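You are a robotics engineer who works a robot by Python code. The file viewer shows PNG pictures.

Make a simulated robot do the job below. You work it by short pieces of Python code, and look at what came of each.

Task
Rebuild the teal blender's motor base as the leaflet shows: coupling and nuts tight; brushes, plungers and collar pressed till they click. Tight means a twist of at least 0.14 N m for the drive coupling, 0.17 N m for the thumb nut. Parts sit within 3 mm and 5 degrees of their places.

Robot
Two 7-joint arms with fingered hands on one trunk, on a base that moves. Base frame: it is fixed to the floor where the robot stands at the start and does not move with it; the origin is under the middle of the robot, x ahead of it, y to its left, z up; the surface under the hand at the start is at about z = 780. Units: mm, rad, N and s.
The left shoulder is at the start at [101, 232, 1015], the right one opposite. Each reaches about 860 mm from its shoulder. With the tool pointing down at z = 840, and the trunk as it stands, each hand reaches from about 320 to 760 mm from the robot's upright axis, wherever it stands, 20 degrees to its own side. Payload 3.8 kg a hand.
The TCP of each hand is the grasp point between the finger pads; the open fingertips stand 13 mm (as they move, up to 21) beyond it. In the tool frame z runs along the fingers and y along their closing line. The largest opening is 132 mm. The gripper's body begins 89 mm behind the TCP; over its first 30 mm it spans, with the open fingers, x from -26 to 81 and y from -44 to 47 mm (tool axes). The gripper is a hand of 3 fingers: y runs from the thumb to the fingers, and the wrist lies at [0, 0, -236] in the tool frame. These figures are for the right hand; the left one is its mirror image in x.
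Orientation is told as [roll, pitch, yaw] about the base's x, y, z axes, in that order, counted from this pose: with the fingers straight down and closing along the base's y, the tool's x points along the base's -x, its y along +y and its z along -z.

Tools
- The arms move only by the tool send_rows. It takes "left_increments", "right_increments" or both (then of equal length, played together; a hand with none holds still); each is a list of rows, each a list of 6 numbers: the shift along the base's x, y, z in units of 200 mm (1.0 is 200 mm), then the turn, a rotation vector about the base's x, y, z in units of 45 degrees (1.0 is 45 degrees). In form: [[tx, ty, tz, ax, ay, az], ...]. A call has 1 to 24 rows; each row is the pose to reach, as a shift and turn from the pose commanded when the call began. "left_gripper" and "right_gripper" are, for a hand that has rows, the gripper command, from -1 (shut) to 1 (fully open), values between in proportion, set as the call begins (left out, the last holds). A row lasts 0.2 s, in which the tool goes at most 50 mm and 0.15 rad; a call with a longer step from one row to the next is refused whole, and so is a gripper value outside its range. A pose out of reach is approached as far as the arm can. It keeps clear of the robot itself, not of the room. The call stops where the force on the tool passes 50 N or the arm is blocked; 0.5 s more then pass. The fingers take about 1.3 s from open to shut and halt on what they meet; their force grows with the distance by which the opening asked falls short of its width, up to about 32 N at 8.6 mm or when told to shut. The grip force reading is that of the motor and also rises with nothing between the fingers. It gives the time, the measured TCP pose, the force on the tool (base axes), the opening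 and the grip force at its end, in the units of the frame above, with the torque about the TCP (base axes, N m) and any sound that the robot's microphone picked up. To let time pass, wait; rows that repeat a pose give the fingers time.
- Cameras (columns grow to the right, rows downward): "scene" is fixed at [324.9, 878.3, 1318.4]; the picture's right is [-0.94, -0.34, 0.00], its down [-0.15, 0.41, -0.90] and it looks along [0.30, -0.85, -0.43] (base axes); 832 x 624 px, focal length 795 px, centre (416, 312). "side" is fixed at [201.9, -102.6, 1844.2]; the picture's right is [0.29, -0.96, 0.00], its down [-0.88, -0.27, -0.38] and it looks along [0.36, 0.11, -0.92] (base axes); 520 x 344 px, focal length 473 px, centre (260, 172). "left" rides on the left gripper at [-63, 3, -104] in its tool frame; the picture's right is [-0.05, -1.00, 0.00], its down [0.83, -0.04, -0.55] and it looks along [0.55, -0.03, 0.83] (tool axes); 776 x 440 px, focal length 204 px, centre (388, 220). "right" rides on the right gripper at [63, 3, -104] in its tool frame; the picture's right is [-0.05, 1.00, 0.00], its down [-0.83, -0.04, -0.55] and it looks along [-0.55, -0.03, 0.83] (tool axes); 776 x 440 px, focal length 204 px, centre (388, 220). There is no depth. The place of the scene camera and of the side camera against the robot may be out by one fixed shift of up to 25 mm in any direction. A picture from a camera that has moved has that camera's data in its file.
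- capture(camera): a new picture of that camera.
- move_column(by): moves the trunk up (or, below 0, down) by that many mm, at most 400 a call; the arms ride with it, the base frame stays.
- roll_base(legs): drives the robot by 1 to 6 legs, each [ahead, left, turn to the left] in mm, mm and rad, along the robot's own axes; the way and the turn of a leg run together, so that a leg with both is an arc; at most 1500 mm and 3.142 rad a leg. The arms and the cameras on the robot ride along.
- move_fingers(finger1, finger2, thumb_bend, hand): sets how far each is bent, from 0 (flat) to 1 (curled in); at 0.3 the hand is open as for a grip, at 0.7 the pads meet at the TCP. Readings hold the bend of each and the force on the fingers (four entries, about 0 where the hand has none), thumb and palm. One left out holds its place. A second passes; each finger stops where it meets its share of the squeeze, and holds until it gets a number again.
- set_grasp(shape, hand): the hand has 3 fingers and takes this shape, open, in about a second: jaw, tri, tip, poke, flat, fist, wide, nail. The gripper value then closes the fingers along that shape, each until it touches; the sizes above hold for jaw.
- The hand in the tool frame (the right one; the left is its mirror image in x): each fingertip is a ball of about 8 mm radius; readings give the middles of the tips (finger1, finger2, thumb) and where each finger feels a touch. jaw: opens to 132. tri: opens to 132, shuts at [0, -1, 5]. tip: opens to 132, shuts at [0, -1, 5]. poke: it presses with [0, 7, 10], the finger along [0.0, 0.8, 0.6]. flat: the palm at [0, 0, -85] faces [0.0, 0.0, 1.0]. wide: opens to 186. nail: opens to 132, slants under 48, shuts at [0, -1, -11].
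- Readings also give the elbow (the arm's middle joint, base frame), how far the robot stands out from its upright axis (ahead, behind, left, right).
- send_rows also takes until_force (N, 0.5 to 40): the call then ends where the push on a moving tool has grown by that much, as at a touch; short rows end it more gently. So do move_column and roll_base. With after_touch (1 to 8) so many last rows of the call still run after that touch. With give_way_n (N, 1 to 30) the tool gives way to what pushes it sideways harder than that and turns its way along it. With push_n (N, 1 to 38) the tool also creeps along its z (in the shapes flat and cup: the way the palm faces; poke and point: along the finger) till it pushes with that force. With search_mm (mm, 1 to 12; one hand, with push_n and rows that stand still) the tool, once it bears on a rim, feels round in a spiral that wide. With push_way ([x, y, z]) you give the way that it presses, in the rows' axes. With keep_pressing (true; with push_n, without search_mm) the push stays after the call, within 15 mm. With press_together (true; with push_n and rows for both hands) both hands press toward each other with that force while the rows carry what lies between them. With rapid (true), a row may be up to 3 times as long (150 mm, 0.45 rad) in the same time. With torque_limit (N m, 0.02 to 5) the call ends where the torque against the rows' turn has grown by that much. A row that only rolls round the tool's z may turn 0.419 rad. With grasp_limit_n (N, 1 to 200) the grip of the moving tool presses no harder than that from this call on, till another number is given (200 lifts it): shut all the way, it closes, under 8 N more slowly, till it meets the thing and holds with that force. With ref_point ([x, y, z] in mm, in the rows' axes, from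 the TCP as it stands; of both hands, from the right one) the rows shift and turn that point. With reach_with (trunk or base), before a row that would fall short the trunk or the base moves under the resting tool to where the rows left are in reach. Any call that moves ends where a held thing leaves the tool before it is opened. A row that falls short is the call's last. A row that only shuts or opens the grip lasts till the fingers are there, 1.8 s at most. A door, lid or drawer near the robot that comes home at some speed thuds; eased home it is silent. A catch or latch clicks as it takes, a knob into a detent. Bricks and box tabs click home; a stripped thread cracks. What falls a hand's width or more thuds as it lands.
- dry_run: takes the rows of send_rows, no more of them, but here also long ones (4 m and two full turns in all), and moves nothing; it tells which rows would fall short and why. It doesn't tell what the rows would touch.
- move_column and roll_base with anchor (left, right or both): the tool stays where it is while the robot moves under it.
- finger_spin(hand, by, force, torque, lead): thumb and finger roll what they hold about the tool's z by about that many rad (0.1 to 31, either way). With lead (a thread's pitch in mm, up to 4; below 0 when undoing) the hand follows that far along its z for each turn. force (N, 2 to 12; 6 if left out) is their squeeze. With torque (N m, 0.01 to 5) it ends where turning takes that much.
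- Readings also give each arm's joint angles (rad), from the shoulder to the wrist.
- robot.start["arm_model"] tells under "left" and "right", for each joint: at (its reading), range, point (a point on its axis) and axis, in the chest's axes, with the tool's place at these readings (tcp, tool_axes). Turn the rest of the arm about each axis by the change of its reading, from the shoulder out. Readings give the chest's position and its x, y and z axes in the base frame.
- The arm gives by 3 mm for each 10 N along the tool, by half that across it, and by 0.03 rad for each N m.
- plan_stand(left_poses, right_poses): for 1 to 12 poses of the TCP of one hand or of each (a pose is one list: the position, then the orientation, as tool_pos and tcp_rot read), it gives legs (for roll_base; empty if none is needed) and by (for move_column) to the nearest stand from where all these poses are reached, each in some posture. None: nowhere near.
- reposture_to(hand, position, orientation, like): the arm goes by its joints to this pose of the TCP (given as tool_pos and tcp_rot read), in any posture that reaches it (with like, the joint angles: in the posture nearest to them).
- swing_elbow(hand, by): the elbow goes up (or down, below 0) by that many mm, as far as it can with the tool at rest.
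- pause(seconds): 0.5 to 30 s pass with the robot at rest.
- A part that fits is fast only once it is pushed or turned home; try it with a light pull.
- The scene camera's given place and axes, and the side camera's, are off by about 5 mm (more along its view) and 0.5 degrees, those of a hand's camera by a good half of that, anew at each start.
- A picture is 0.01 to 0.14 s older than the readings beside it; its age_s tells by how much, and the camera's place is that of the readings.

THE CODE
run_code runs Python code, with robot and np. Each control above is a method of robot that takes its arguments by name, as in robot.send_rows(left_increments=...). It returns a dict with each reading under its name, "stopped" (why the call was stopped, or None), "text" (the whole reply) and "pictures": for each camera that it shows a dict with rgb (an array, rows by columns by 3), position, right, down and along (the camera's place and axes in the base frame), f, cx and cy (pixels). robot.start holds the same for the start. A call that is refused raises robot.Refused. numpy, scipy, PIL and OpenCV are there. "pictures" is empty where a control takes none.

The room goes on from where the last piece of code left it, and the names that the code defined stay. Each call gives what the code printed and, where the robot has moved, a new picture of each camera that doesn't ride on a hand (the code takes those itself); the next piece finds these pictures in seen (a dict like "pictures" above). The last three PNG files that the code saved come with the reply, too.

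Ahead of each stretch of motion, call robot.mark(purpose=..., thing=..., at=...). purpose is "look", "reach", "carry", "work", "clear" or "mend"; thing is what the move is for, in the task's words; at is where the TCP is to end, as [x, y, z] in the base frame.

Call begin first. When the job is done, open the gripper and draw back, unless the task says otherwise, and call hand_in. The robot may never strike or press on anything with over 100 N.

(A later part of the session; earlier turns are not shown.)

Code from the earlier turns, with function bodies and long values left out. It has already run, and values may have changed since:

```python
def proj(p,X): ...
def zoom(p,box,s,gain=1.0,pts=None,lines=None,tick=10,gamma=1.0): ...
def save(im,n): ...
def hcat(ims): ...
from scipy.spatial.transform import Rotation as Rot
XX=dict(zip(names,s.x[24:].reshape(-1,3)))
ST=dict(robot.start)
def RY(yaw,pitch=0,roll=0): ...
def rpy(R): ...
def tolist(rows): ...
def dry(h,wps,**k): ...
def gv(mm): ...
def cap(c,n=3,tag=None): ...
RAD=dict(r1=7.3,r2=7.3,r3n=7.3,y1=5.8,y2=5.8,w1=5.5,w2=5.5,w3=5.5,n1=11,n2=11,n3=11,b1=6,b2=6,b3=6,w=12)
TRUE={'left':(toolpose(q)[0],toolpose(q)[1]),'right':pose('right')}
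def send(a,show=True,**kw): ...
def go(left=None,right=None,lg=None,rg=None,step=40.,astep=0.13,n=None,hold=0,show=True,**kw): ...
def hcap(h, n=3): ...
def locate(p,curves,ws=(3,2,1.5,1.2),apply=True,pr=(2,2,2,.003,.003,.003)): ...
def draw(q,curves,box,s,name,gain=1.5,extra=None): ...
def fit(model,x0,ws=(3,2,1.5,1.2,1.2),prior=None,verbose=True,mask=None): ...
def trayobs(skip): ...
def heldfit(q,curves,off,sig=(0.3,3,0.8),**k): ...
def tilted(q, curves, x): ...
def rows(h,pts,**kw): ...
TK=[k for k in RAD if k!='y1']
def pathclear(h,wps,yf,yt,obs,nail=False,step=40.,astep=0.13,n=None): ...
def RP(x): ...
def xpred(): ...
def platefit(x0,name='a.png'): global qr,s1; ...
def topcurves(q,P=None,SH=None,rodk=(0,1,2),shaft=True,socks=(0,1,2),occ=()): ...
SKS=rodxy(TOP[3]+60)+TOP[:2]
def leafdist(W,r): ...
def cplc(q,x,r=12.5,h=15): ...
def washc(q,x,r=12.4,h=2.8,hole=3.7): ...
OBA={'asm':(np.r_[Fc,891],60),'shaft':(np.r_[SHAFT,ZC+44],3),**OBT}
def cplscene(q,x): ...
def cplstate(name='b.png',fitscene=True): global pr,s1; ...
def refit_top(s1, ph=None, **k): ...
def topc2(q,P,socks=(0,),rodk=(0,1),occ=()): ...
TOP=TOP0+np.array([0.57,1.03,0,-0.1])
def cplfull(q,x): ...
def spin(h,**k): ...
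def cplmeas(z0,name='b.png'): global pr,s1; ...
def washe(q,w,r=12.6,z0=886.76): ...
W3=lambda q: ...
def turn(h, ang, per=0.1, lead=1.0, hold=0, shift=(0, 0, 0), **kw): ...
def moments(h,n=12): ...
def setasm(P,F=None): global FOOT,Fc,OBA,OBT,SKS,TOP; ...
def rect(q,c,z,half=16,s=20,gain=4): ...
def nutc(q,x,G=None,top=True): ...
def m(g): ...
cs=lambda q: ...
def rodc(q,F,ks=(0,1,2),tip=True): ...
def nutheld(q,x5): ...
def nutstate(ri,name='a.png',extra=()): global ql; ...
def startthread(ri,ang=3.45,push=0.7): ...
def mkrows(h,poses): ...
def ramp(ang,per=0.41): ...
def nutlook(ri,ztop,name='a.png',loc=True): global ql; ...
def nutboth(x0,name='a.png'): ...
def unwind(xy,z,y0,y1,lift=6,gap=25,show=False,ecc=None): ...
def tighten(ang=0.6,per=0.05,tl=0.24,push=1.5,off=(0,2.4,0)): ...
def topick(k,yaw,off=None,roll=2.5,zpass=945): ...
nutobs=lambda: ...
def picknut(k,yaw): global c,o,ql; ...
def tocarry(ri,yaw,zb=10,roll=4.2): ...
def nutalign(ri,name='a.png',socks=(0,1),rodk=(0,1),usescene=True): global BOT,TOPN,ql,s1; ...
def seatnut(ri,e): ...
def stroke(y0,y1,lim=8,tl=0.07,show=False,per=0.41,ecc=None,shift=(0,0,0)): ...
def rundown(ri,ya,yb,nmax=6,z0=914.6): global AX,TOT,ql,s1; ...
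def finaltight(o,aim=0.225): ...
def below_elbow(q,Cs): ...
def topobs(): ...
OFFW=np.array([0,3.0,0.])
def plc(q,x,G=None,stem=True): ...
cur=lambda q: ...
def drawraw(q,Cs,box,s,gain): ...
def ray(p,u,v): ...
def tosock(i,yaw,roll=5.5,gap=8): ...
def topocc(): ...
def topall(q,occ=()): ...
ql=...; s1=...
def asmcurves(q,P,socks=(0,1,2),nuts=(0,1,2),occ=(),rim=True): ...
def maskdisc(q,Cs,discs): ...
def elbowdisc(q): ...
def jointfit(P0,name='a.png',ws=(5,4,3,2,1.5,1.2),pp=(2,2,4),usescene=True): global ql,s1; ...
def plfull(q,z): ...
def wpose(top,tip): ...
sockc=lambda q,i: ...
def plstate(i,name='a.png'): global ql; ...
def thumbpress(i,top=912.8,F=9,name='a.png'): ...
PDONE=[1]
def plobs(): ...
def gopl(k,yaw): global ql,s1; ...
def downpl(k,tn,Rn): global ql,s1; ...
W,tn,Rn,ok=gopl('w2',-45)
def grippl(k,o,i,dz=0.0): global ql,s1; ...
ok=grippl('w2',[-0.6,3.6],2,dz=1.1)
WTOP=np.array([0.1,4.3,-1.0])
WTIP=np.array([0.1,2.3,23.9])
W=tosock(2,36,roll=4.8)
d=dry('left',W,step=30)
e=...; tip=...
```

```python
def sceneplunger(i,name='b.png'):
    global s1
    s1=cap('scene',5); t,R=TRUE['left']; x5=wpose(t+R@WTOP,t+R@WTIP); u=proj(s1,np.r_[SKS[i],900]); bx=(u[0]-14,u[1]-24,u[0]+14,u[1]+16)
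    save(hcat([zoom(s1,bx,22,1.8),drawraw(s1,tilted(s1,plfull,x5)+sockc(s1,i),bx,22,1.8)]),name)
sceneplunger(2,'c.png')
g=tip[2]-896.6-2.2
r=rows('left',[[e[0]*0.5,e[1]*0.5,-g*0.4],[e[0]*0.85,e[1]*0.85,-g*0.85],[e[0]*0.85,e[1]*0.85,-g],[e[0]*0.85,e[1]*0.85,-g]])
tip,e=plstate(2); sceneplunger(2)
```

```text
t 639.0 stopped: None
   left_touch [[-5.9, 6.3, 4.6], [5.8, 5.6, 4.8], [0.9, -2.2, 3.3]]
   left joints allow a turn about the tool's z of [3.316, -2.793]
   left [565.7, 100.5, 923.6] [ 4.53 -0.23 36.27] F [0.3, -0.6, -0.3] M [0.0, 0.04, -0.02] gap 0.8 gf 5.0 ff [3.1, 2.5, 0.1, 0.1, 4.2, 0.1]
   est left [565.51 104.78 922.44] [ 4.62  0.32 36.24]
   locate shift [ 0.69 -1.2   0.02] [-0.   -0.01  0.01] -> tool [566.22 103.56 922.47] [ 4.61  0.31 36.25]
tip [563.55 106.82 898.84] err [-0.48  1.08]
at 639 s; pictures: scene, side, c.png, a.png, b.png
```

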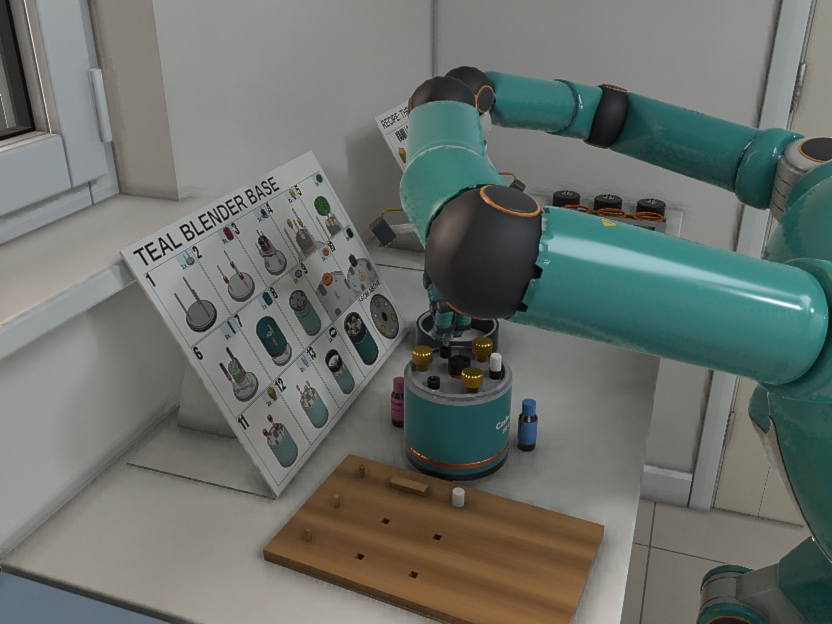

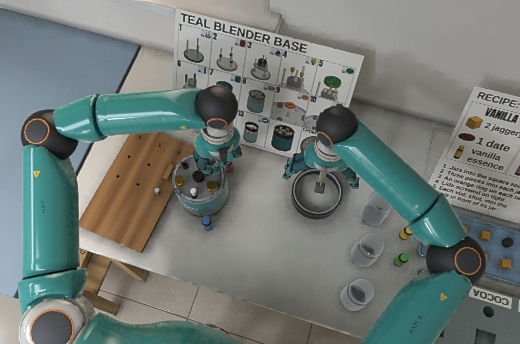

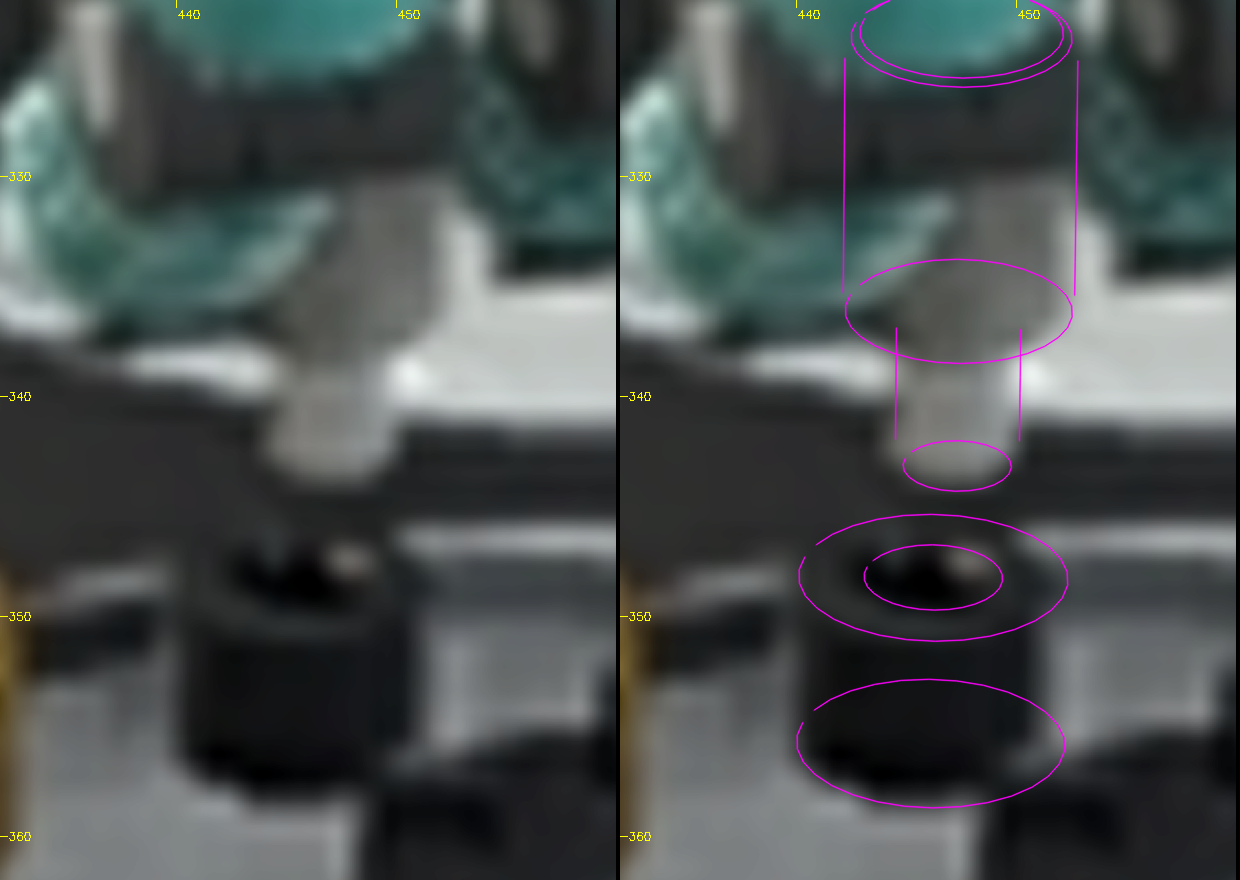

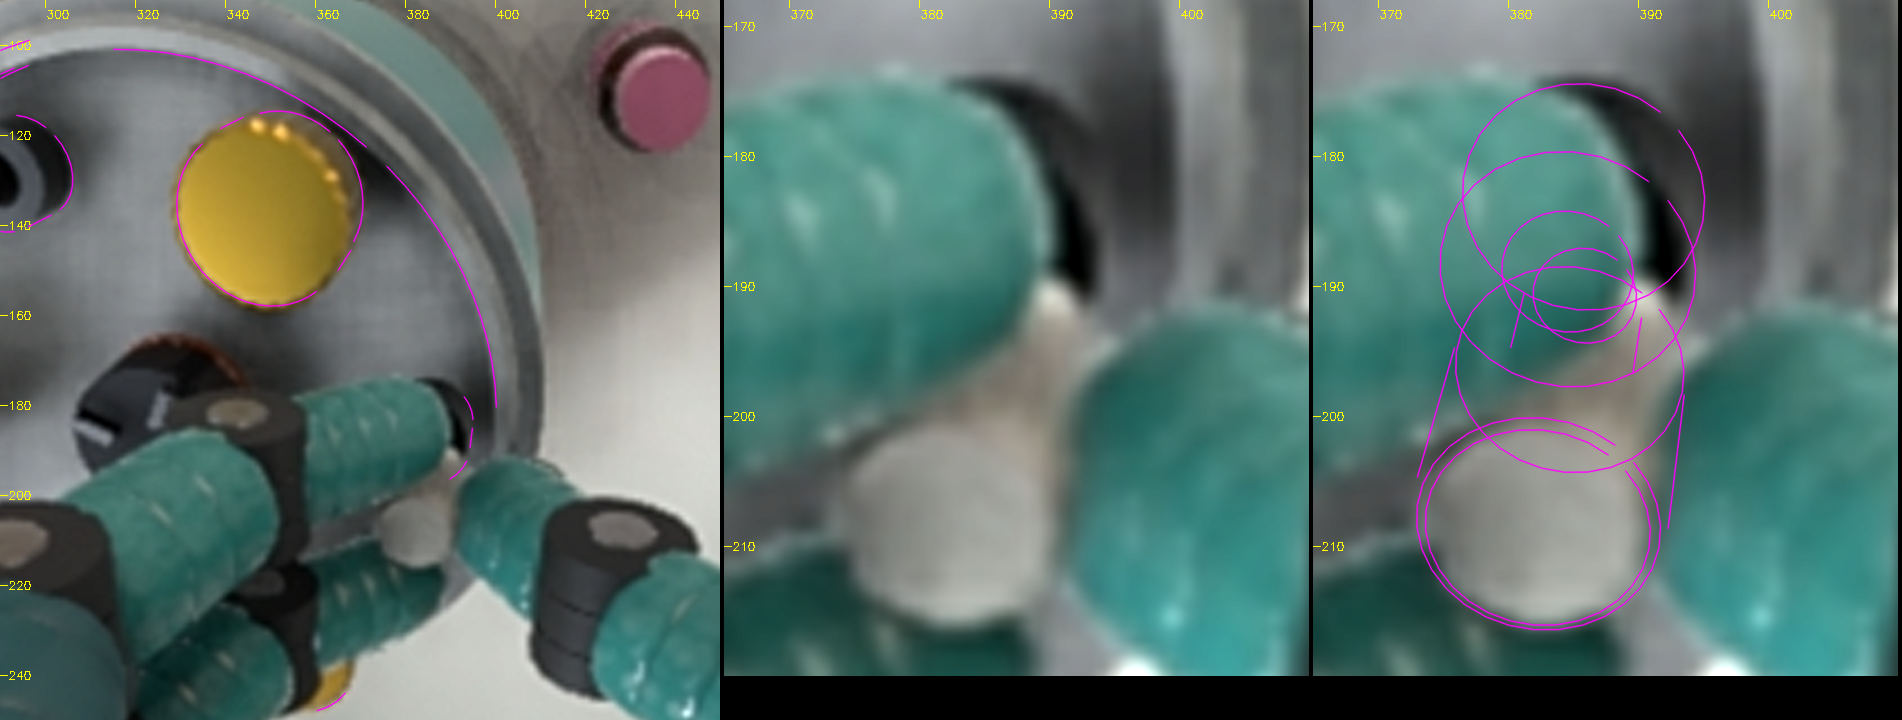

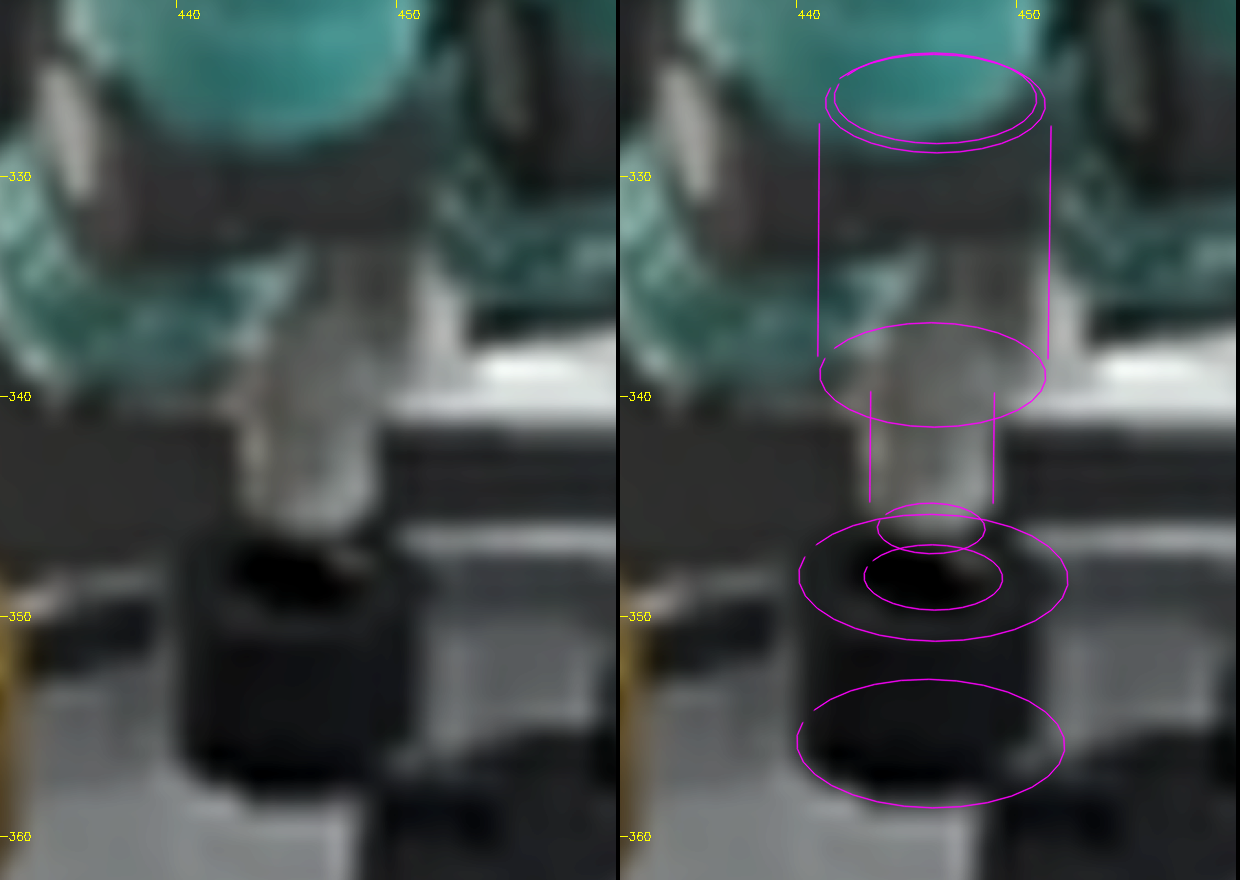

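```python
import inspect
print(TRUE['left'][0], rpy(TRUE['left'][1]), PDONE, SKS)
```

```text
[566.22 103.56 922.47] [0.08 0.01 0.63] [1] [[554.99 178.28]
 [498.08 136.1 ]
 [563.06 107.9 ]]
at 639 s; pictures: none, as the robot has not moved
```

```python
robot.mark(purpose='work',thing='plunger',at=[566.2,104.2,912.5])
r=rows('left',[[-0.05,0.7,-0.8*(i+1)] for i in range(14)],until_force=2.0)
print(r['text'])
tip,e=plstate(2); sceneplunger(2)
```

```text
t 642.1 stopped: stopped in row 13 (left hand): the force on the tool changed by as much as was asked; the commanded pose now lies on the row's line, as far along as the tool got
   left_touch [[-5.9, 5.6, 3.1], None, [0.1, -0.2, 3.6]]
   left joints allow a turn about the tool's z of [3.316, -2.793]
   stopped in row 13 (left hand) the force on the tool changed by as much as was asked; the commanded pose now lies on the row's line, as far along as the tool got
   left [565.6, 102.1, 914.3] [ 4.53 -0.23 36.27] F [1.3, -0.1, 0.7] M [0.03, 0.0, -0.01] gap 0.0 gf 3.5 ff [0.6, 0.0, 0.1, 0.0, 1.7, 0.1]
   est left [565.6 102.1 914.3] [ 4.61  0.31 36.25]
time_s: 642.1
left_tool_pos: [565.6, 102.1, 914.3]
left_tcp_rot: [0.079, -0.004, 0.633]
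left_wrist_force: [1.3, -0.1, 0.7]
left_moment: [0.03, 0.0, -0.01]
left_finger_gap: 0.0
left_grip_force: 3.5
left_shape: tip
left_bend: [0.71, 0.72, 0.7]
left_finger forces: [0.6, 0.0, 0.1, 0.0, 1.7, 0.1]
left_fingertips: [[-11.5, 4.3, 4.0], [12.6, 4.6, 4.1], [0.0, -5.8, 3.2]]
left_touch: [[-5.9, 5.6, 3.1], -, [0.1, -0.2, 3.6]]
left_joint angles: [2.231, 0.993, -1.297, 1.728, -1.29, 1.74, 0.316]
left_elbow: [454.6, 359.9, 1116.7]
right_tool_pos: [611.7, -118.1, 901.5]
right_tcp_rot: [-0.002, -0.002, 0.08]
right_wrist_force: [-0.4, -0.5, 0.3]
right_moment: [0.0, -0.01, 0.01]
right_finger_gap: 129.6
right_grip_force: 0.1
right_shape: tip
right_bend: [0.3, 0.3, 0.31]
right_finger forces: [0.1, 0.1, 0.0, 0.0, 0.1, 0.1]
right_fingertips: [[12.6, 73.8, 4.7], [-12.7, 73.2, 5.2], [0.1, -75.5, 3.9]]
right_joint angles: [2.065, 0.981, -1.114, 1.623, 1.693, -1.78, -0.522]
right_elbow: [463.2, -366.1, 1073.4]
left joints allow a turn about the tool's z of: [3.316, -2.793]
trunk travel left (down, up): [-326.0, 156.0]
robot x, y, heading: [70.8, 1.4, 0.003]
stands out: [589.0, 283.0, 419.0, 437.0]
chest position: [122.8, 0.6, 1026.0]
chest axes: [[0.8583, 0.0001, -0.5131], [0.0, 1.0, 0.0001], [0.5131, -0.0001, 0.8583]]
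stopped in row 13 (left hand): the force on the tool changed by as much as was asked; the commanded pose now lies on the row's line, as far along as the tool got
   locate shift [ 0.07  2.24 -0.58] [ 0.01 -0.   -0.06] -> tool [565.64 104.42 913.72] [ 4.62  0.31 36.19]
tip [562.96 107.69 890.09] err [0.1  0.21]
at 642 s; pictures: scene, side, a.png, b.png
```

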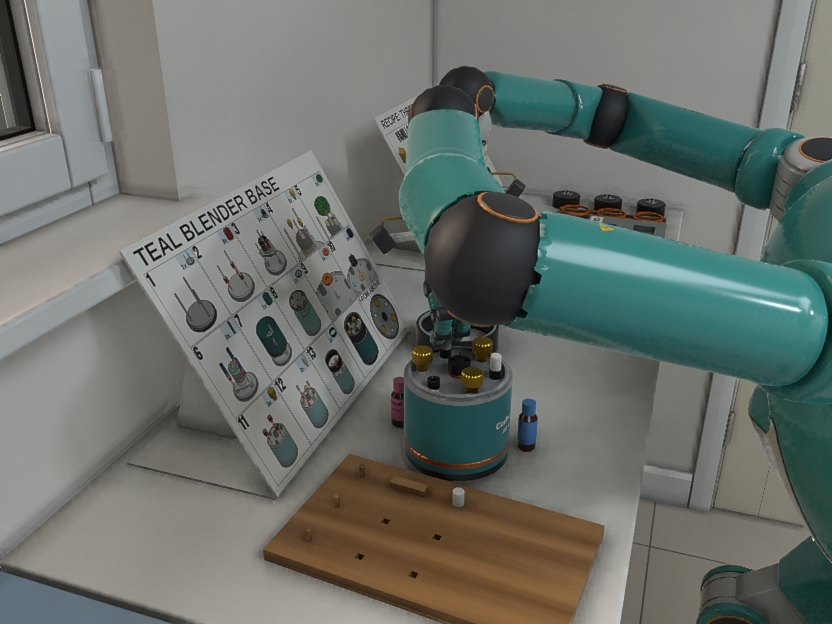

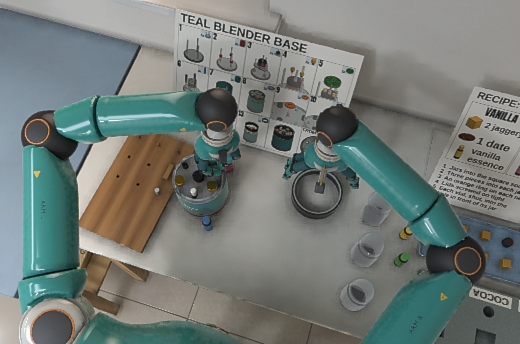

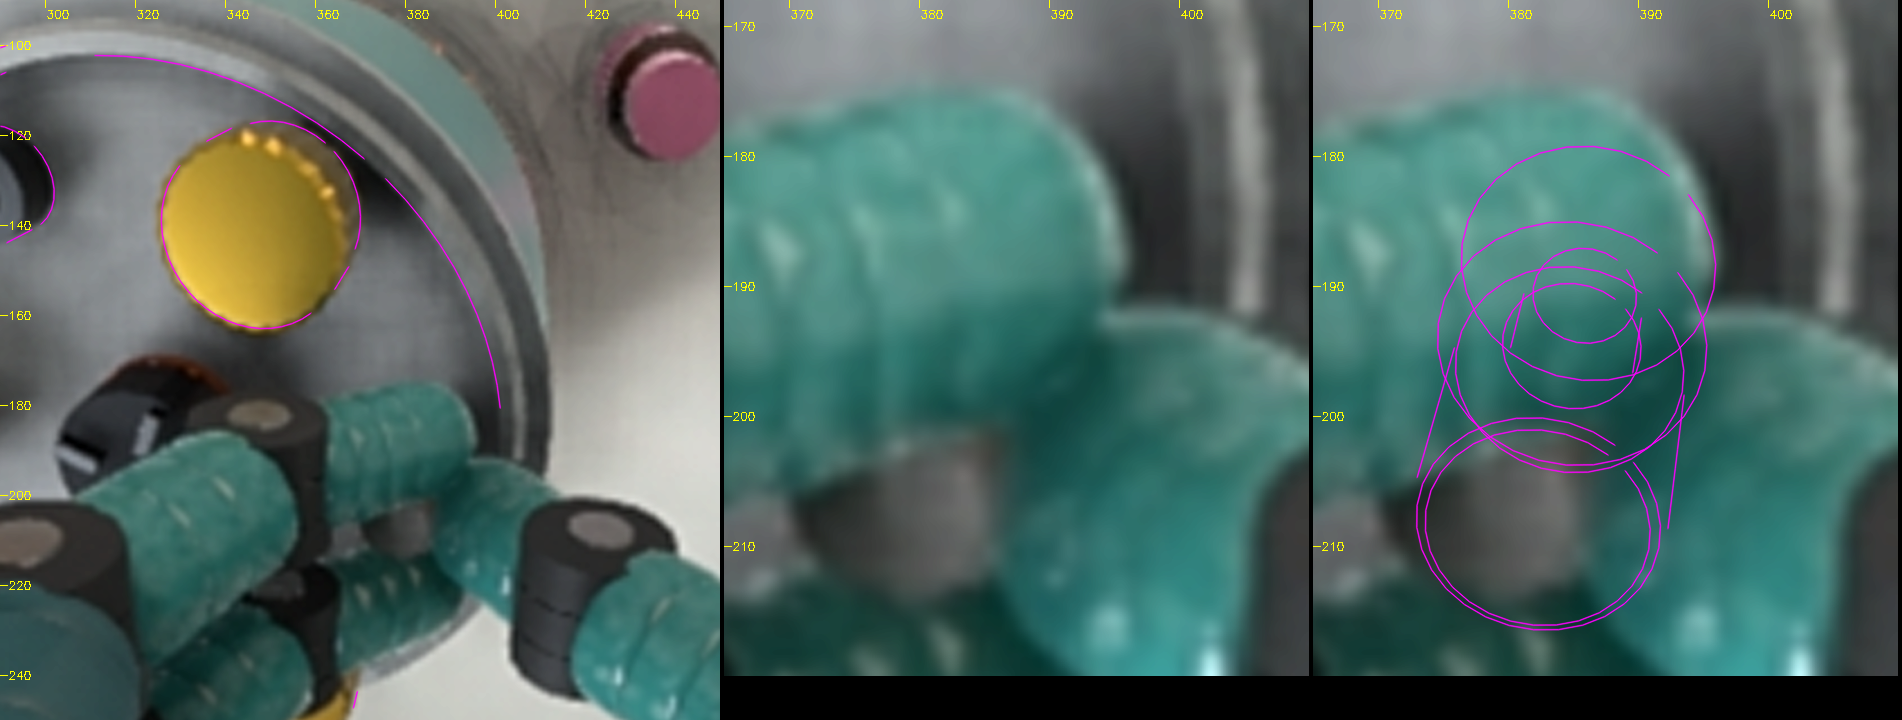

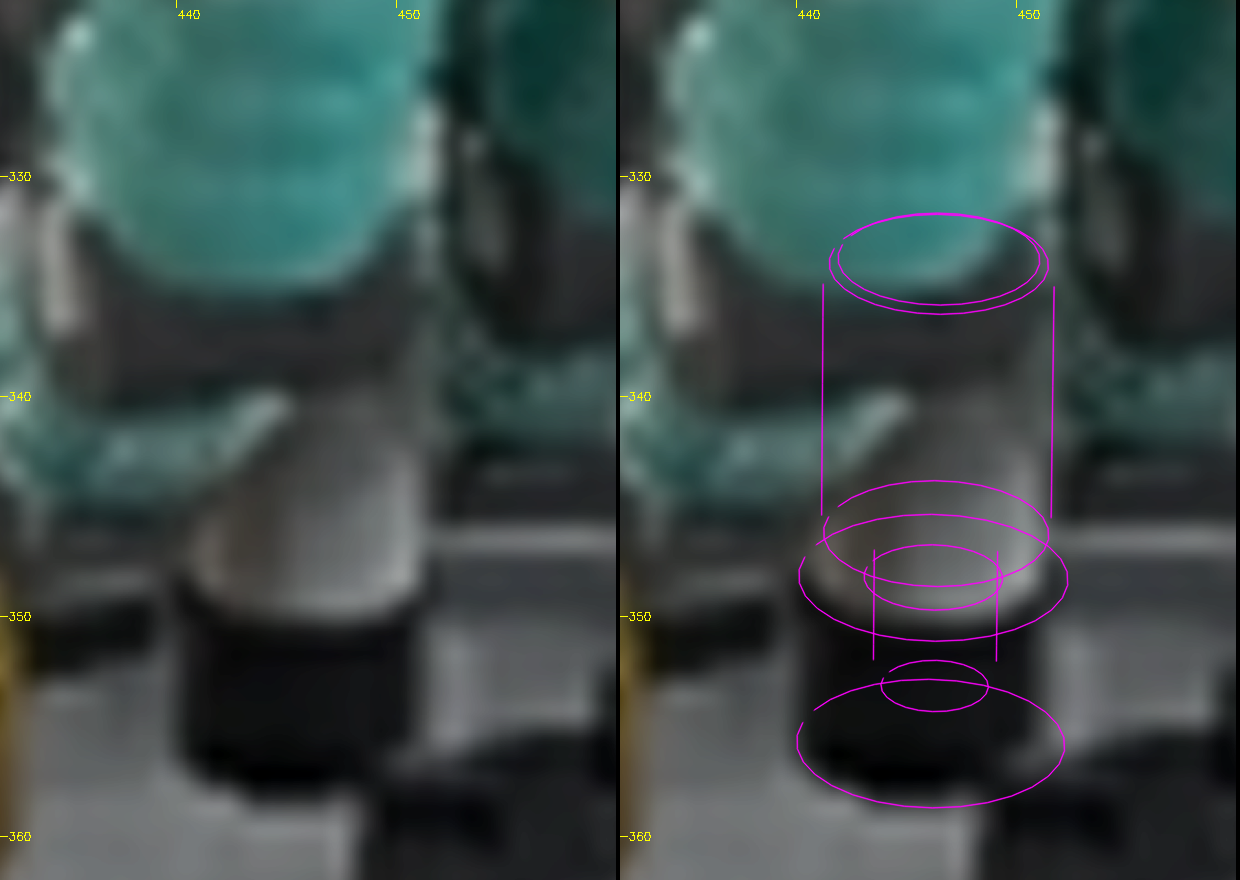

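```python
s1=cap('scene',8); s2=cap('side',8); ql=hcap('left',6)
ims=[]
for i in (2,1):
    u=proj(s1,np.r_[SKS[i],900]); bx=(u[0]-12,u[1]-20,u[0]+12,u[1]+16)
    x5=wpose(np.r_[SKS[i],912.6],np.r_[SKS[i],887.6])
    ims+= [zoom(s1,bx,19,1.8),drawraw(s1,tilted(s1,plfull,x5)+sockc(s1,i),bx,19,1.8)]
save(hcat(ims),'a.png')
save(zoom(ql,(280,100,480,300),5,1.6),'b.png')
```

```text
at 642 s; pictures: a.png, b.png
```

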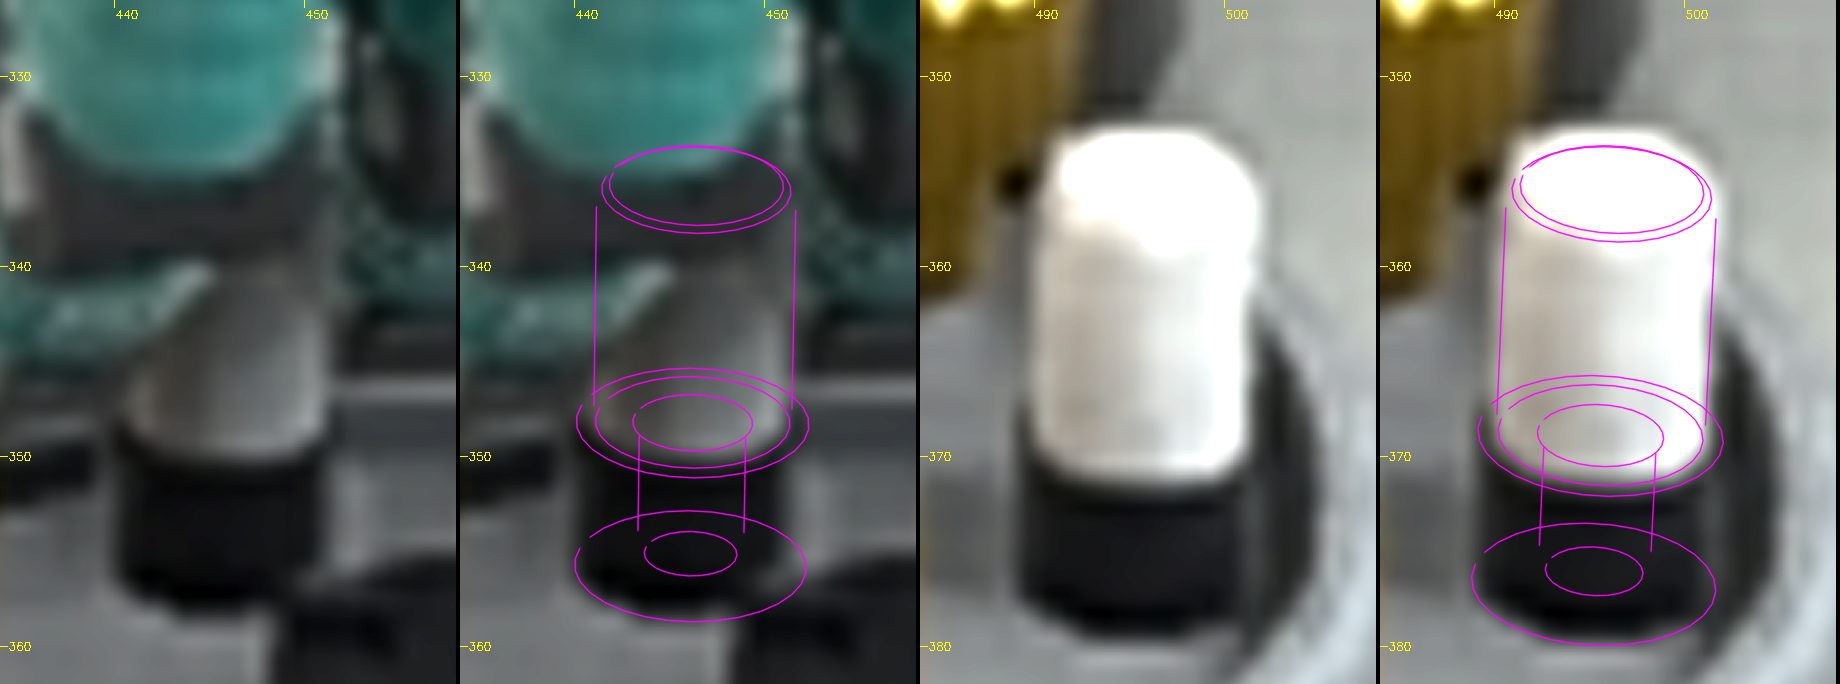

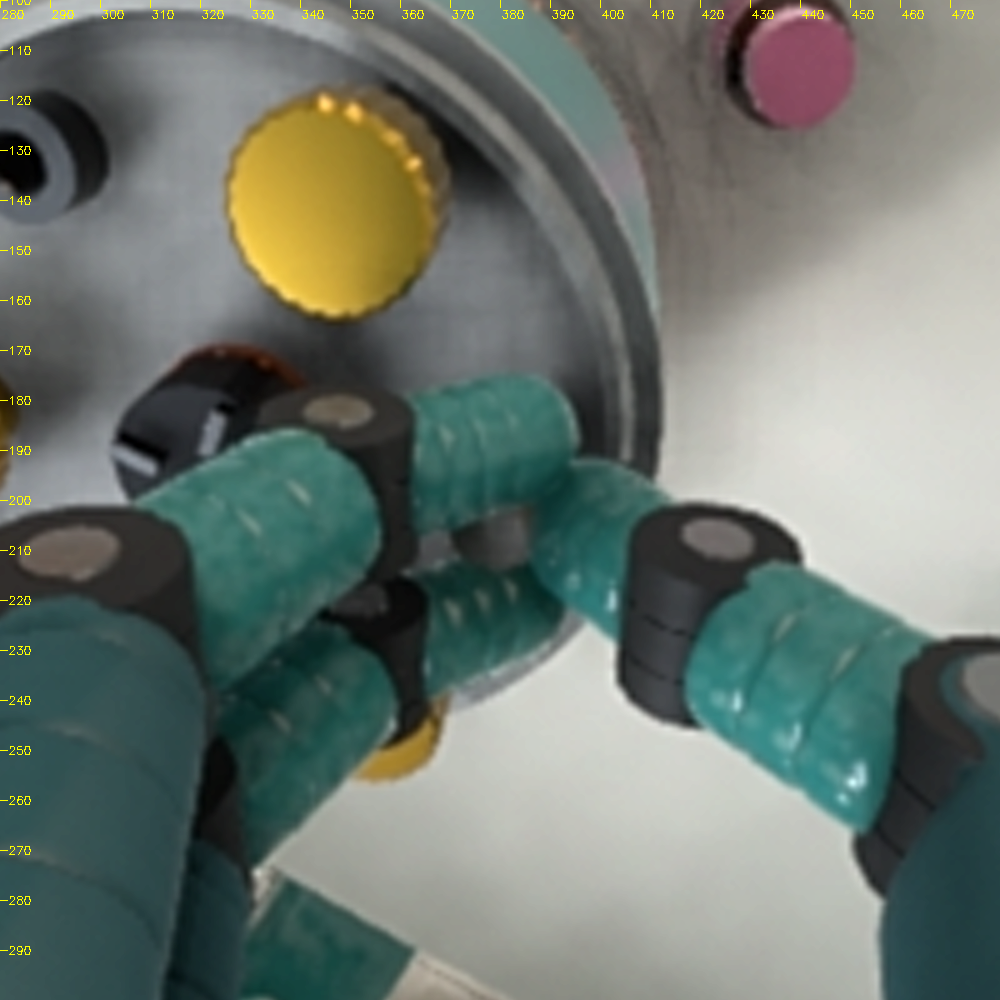

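```python
Rn=RY(25,0,4.6); P=np.r_[SKS[2]+np.array([-0.3,0.4]),907.8]; tn=P-Rn@np.array([-5.5,-0.5,4.5]); t,R=TRUE['left']; print(t,tn)
robot.mark(purpose='mend',thing='plunger',at=[float(v) for v in tn])
Rm=RY(33,0,4.6); Rm2=RY(28,0,4.6)
def rowsto(h,poses):
    t,R=TRUE[h]
    return tolist([list((np.array(p)-t)/200)+list(Rot.from_matrix(Rq@R.T).as_rotvec()/(np.pi/4)) for p,Rq in poses])
poses=[(t,R),(t+0.2*(tn-t),Rm),(t+0.7*(tn-t),Rm2),(tn,Rn)]
r=send({'left_increments':rowsto('left',poses),'left_gripper':gv(13)},grasp_limit_n=200); print(r['left_fingertips'],r['left_touch'])
ql=locate(hcap('left',5),lambda q:asmcurves(q,TOP[[0,1,3]]),pr=(1.5,1.5,1.5,.001,.001,.002)); t,R=TRUE['left']
print('plunger in tool',R.T@(np.r_[SKS[2],907.8]-t))
x5=wpose(np.r_[SKS[2],912.6],np.r_[SKS[2],887.6])
save(hcat([draw(ql,asmcurves(ql,TOP[[0,1,3]]),(290,90,450,250),4.5,None,1.5),zoom(ql,(365,168,410,220),13,2.0),drawraw(ql,tilted(ql,plfull,x5)+sockc(ql,2),(365,168,410,220),13,2.0)]),'a.png')
```

```text
[565.64 104.42 913.72] [557.72 106.1  912.33]
t 644.0 stopped: None
   left joints allow a turn about the tool's z of [3.142, -2.967]
   left [558.3, 106.2, 913.0] [ 4.7  -0.34 25.04] F [-1.0, -0.2, 0.0] M [0.0, -0.02, -0.02] gap 12.7 gf 0.1 ff [0.1, 0.0, 0.1, 0.0, 0.0, 0.0]
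   est left [557.75 106.11 912.36] [ 4.61 -0.02 25.  ]
Traceback (most recent call last):
  File "code234", line 8, in <module>
    r=send({'left_increments':rowsto('left',poses),'left_gripper':gv(13)},grasp_limit_n=200); print(r['left_fingertips'],r['left_touch'])
                                                                                                                         ~^^^^^^^^^^^^^^
KeyError: 'left_touch'
at 644 s; pictures: scene, side
```

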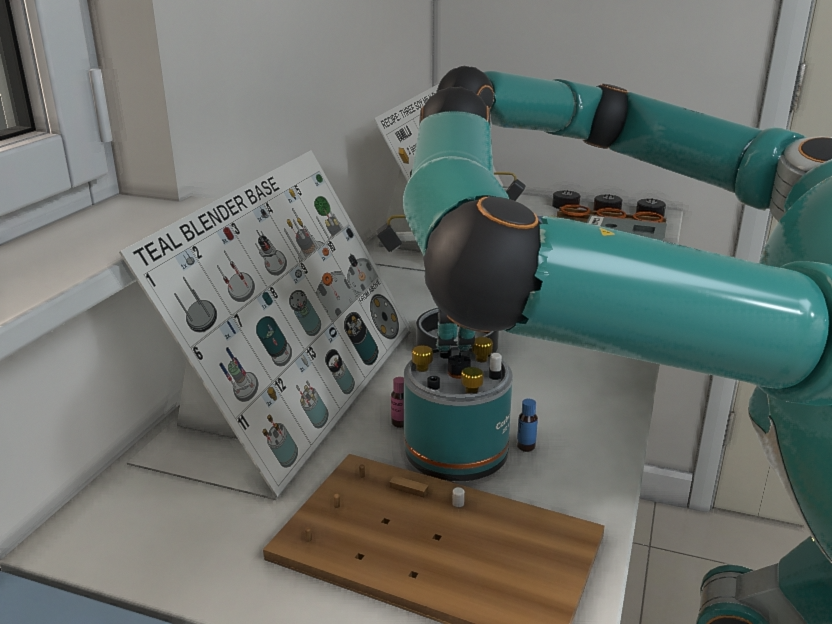

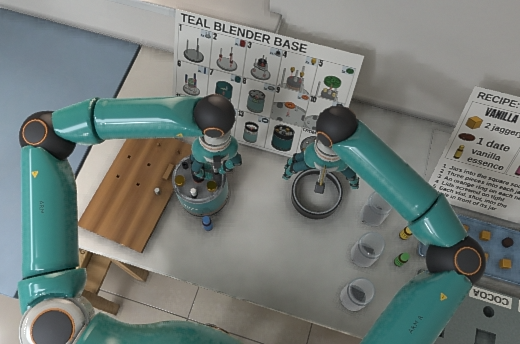

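```python
print(ST['left_fingertips'])
ql=locate(hcap('left',5),lambda q:asmcurves(q,TOP[[0,1,3]]),pr=(1.5,1.5,1.5,.001,.001,.002)); t,R=TRUE['left']
print('plunger in tool',R.T@(np.r_[SKS[2],907.8]-t))
x5=wpose(np.r_[SKS[2],912.6],np.r_[SKS[2],887.6])
bx=(360,165,420,225)
save(hcat([draw(ql,asmcurves(ql,TOP[[0,1,3]]),(290,90,450,250),4.0,None,1.5),zoom(ql,bx,11,2.0),drawraw(ql,tilted(ql,plfull,x5)+sockc(ql,2),bx,11,2.0)]),'a.png')
```

```text
[[-12.1, 15.6, 5.0], [11.9, 14.8, 6.5], [0.1, -15.1, 4.4]]
   locate shift [-0.83  0.33  0.63] [0.08 0.   0.03] -> tool [556.93 106.55 912.97] [ 4.67 -0.05 25.04]
plunger in tool [-6.12 -1.79  5.05]
at 644 s; pictures: a.png
```

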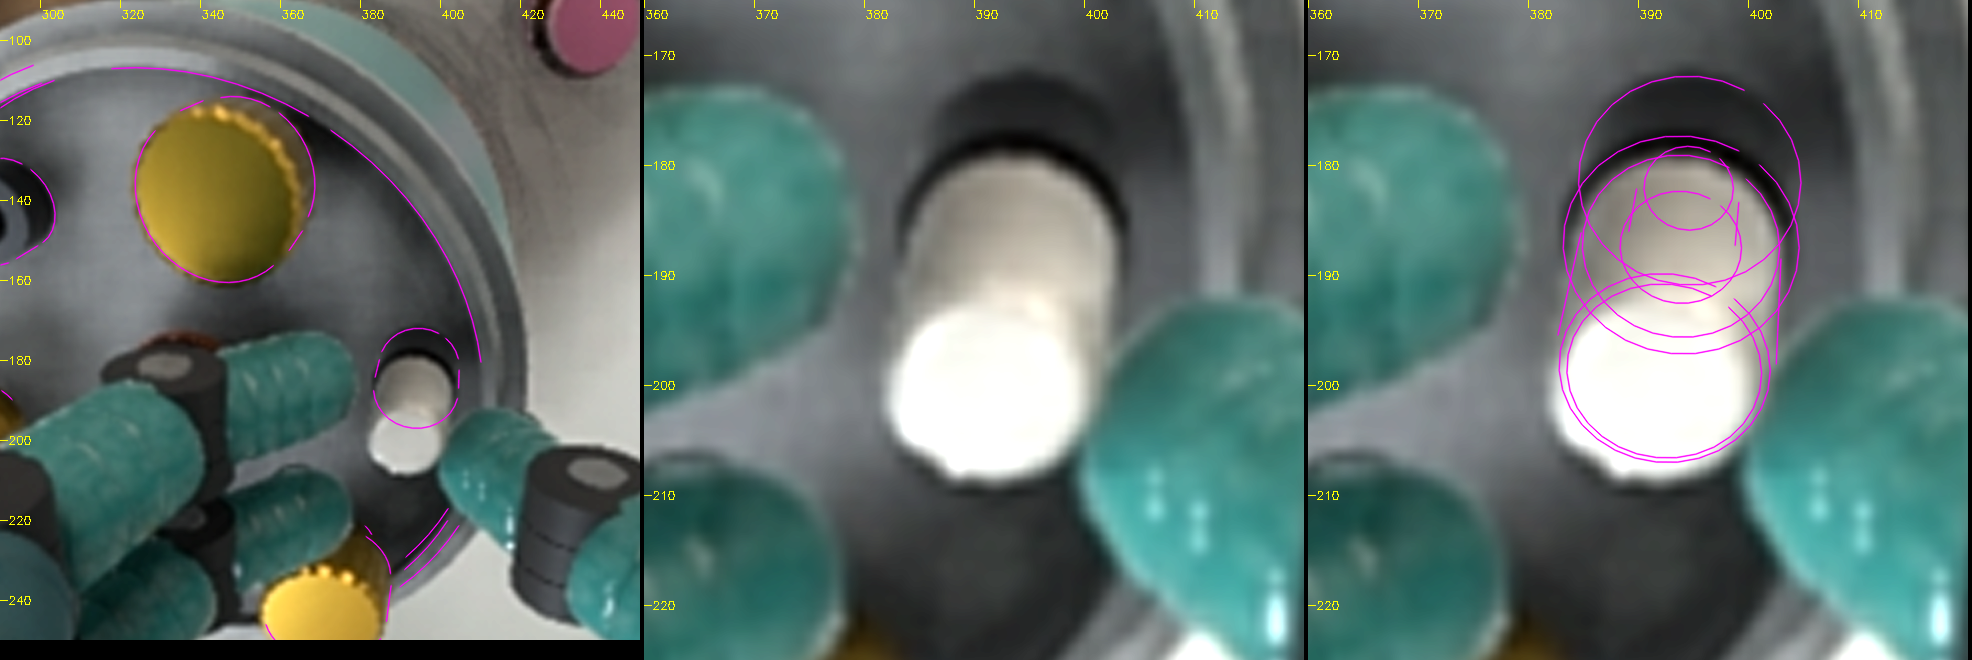

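```python
t,R=TRUE['left']; sh=R@np.array([0,-1.3,0]); sh[2]=-0.4
robot.mark(purpose='work',thing='plunger',at=[float(v) for v in t+sh])
r=send({'left_increments':tolist([list(sh/200)+[0,0,0]]*5),'left_gripper':gv(1.0)},grasp_limit_n=6); print(r['left_fingertips'],r.get('left_touch'))
ql=hcap('left',4); save(zoom(ql,(350,160,430,230),11,1.8),'a.png')
```

```text
t 645.2 stopped: None
   left_mean force [0.3, -0.32, 0.08]
   left_touch [[-8.8, 7.0, 4.8], None, [-3.5, -4.0, 4.9]]
   right_mean force [-0.04, 0.1, 0.17]
   left joints allow a turn about the tool's z of [3.142, -2.967]
   left [556.9, 104.4, 914.3] [ 4.58 -0.34 25.27] F [0.0, -1.1, -0.4] M [0.02, 0.0, -0.02] gap 2.1 gf 6.0 ff [4.4, 0.0, 0.0, 0.0, 4.7, 0.0]
   est left [557.48 105.37 912.58] [ 4.67 -0.05 25.04]
[[-12.5, 13.0, 5.8], [11.6, 4.1, 4.4], [-0.1, -9.3, 3.8]] [[-8.8, 7.0, 4.8], None, [-3.5, -4.0, 4.9]]
at 645 s; pictures: scene, side, a.png
```

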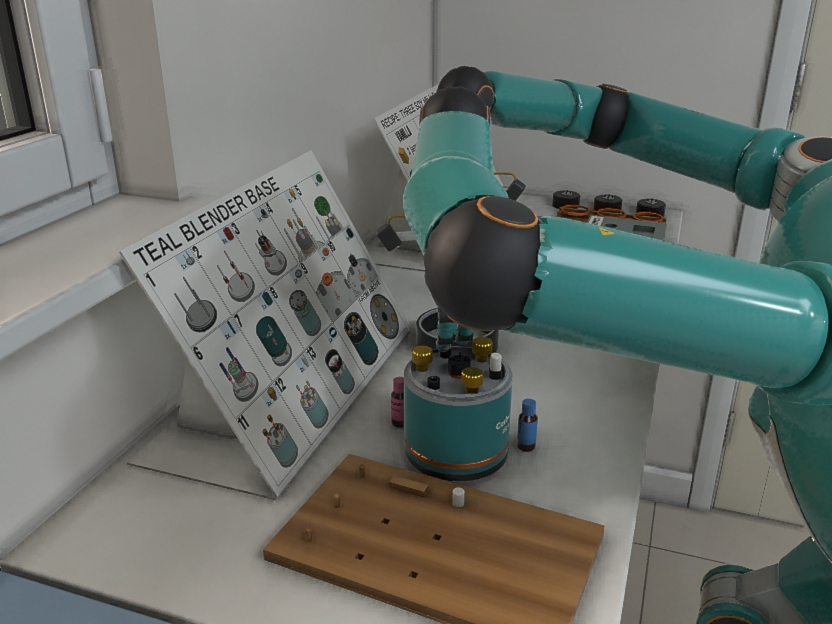

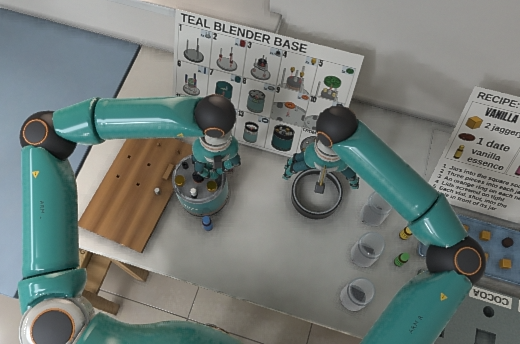

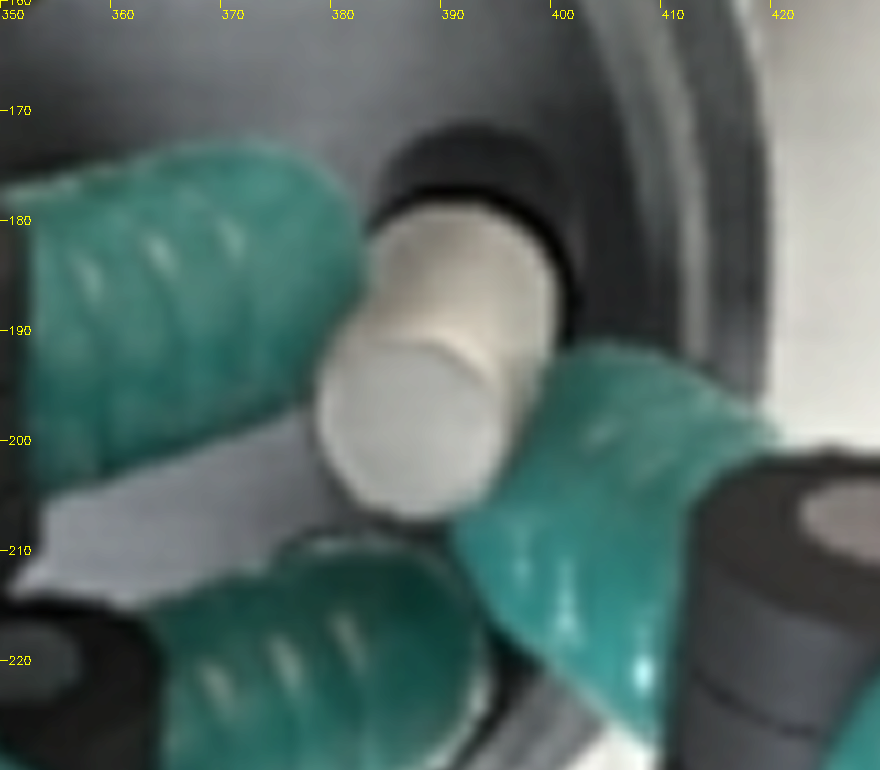

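```python
r=rows('left',[[0,0,-0.6*(i+1)] for i in range(8)],until_force=4.5); print(r['left_fingertips'],r.get('left_touch'))
ql=hcap('left',4); save(zoom(ql,(350,160,430,230),11,1.8),'a.png')
```

```text
t 647.3 stopped: stopped in row 8 (left hand): the force on the tool changed by as much as was asked; the commanded pose now lies on the row's line, as far along as the tool got
   left_touch [[-8.6, 6.2, 5.2], None, [-3.9, -4.1, 4.7]]
   left joints allow a turn about the tool's z of [3.142, -2.967]
   heard snap
   stopped in row 8 (left hand) the force on the tool changed by as much as was asked; the commanded pose now lies on the row's line, as far along as the tool got
   left [557.8, 103.2, 911.2] [ 4.7  -0.46 25.21] F [-1.0, -0.4, 1.9] M [-0.01, -0.05, 0.0] gap 2.2 gf 6.0 ff [5.5, 0.0, 0.1, 0.1, 5.8, 0.0]
   est left [557.8 103.2 911.2] [ 4.67 -0.05 25.04]
[[-11.9, 10.9, 5.4], [11.6, 4.1, 4.4], [-0.1, -9.3, 3.8]] [[-8.6, 6.2, 5.2], None, [-3.9, -4.1, 4.7]]
at 647 s; pictures: scene, side, a.png
```

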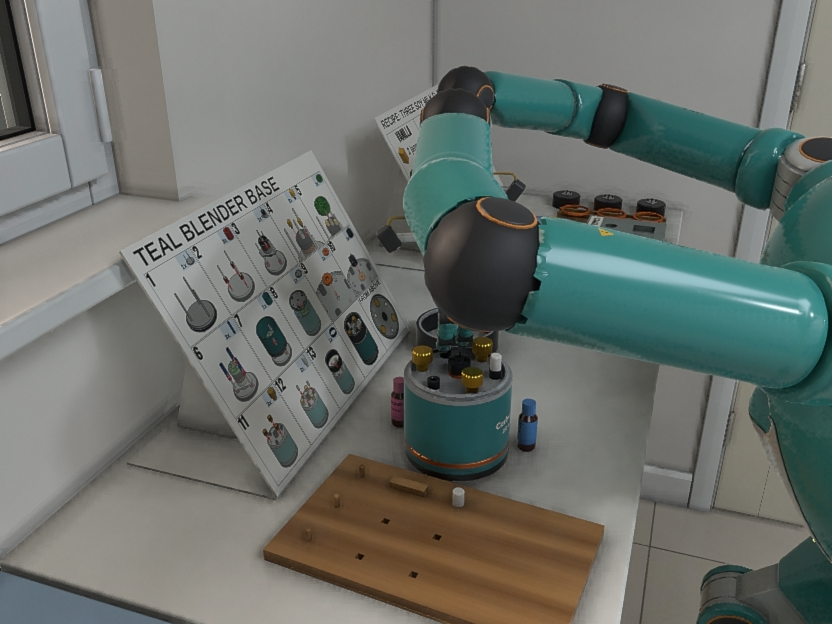

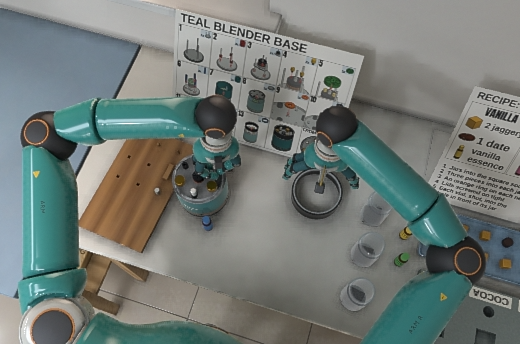

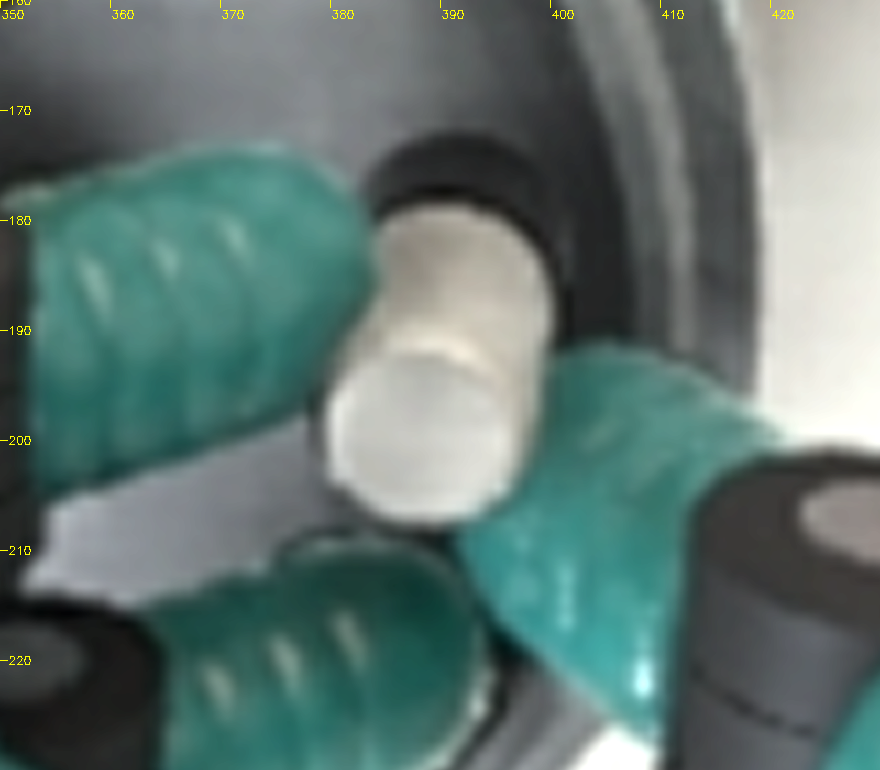

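```python
r=rows('left',[[0,0,0.5*(i+1)] for i in range(8)],until_force=3.0); print(r['left_fingertips'],r.get('left_touch'))
ql=hcap('left',4); s1=cap('scene',6); u=proj(s1,np.r_[SKS[2],900]); bx=(u[0]-14,u[1]-20,u[0]+14,u[1]+16)
save(hcat([zoom(ql,(350,160,430,230),10,1.8),zoom(s1,bx,19,1.8)]),'a.png')
```

```text
t 649.7 stopped: stopped in row 8 (left hand): the force on the tool changed by as much as was asked; the commanded pose now lies on the row's line, as far along as the tool got
   left_touch [[-9.1, 6.0, 5.2], None, [-3.8, -5.2, 5.0]]
   left joints allow a turn about the tool's z of [3.142, -2.967]
   stopped in row 8 (left hand) the force on the tool changed by as much as was asked; the commanded pose now lies on the row's line, as far along as the tool got
   left [559.4, 103.6, 913.1] [ 4.64 -0.34 25.27] F [0.3, -1.6, -0.5] M [0.02, -0.02, -0.02] gap 3.0 gf 4.3 ff [2.8, 0.1, 0.0, 0.1, 3.5, 0.0]
   est left [559.4 103.6 913.1] [ 4.67 -0.05 25.04]
[[-11.9, 10.9, 5.4], [12.7, 4.6, 4.5], [-0.3, -10.7, 4.0]] [[-9.1, 6.0, 5.2], None, [-3.8, -5.2, 5.0]]
at 650 s; pictures: scene, side, a.png
```

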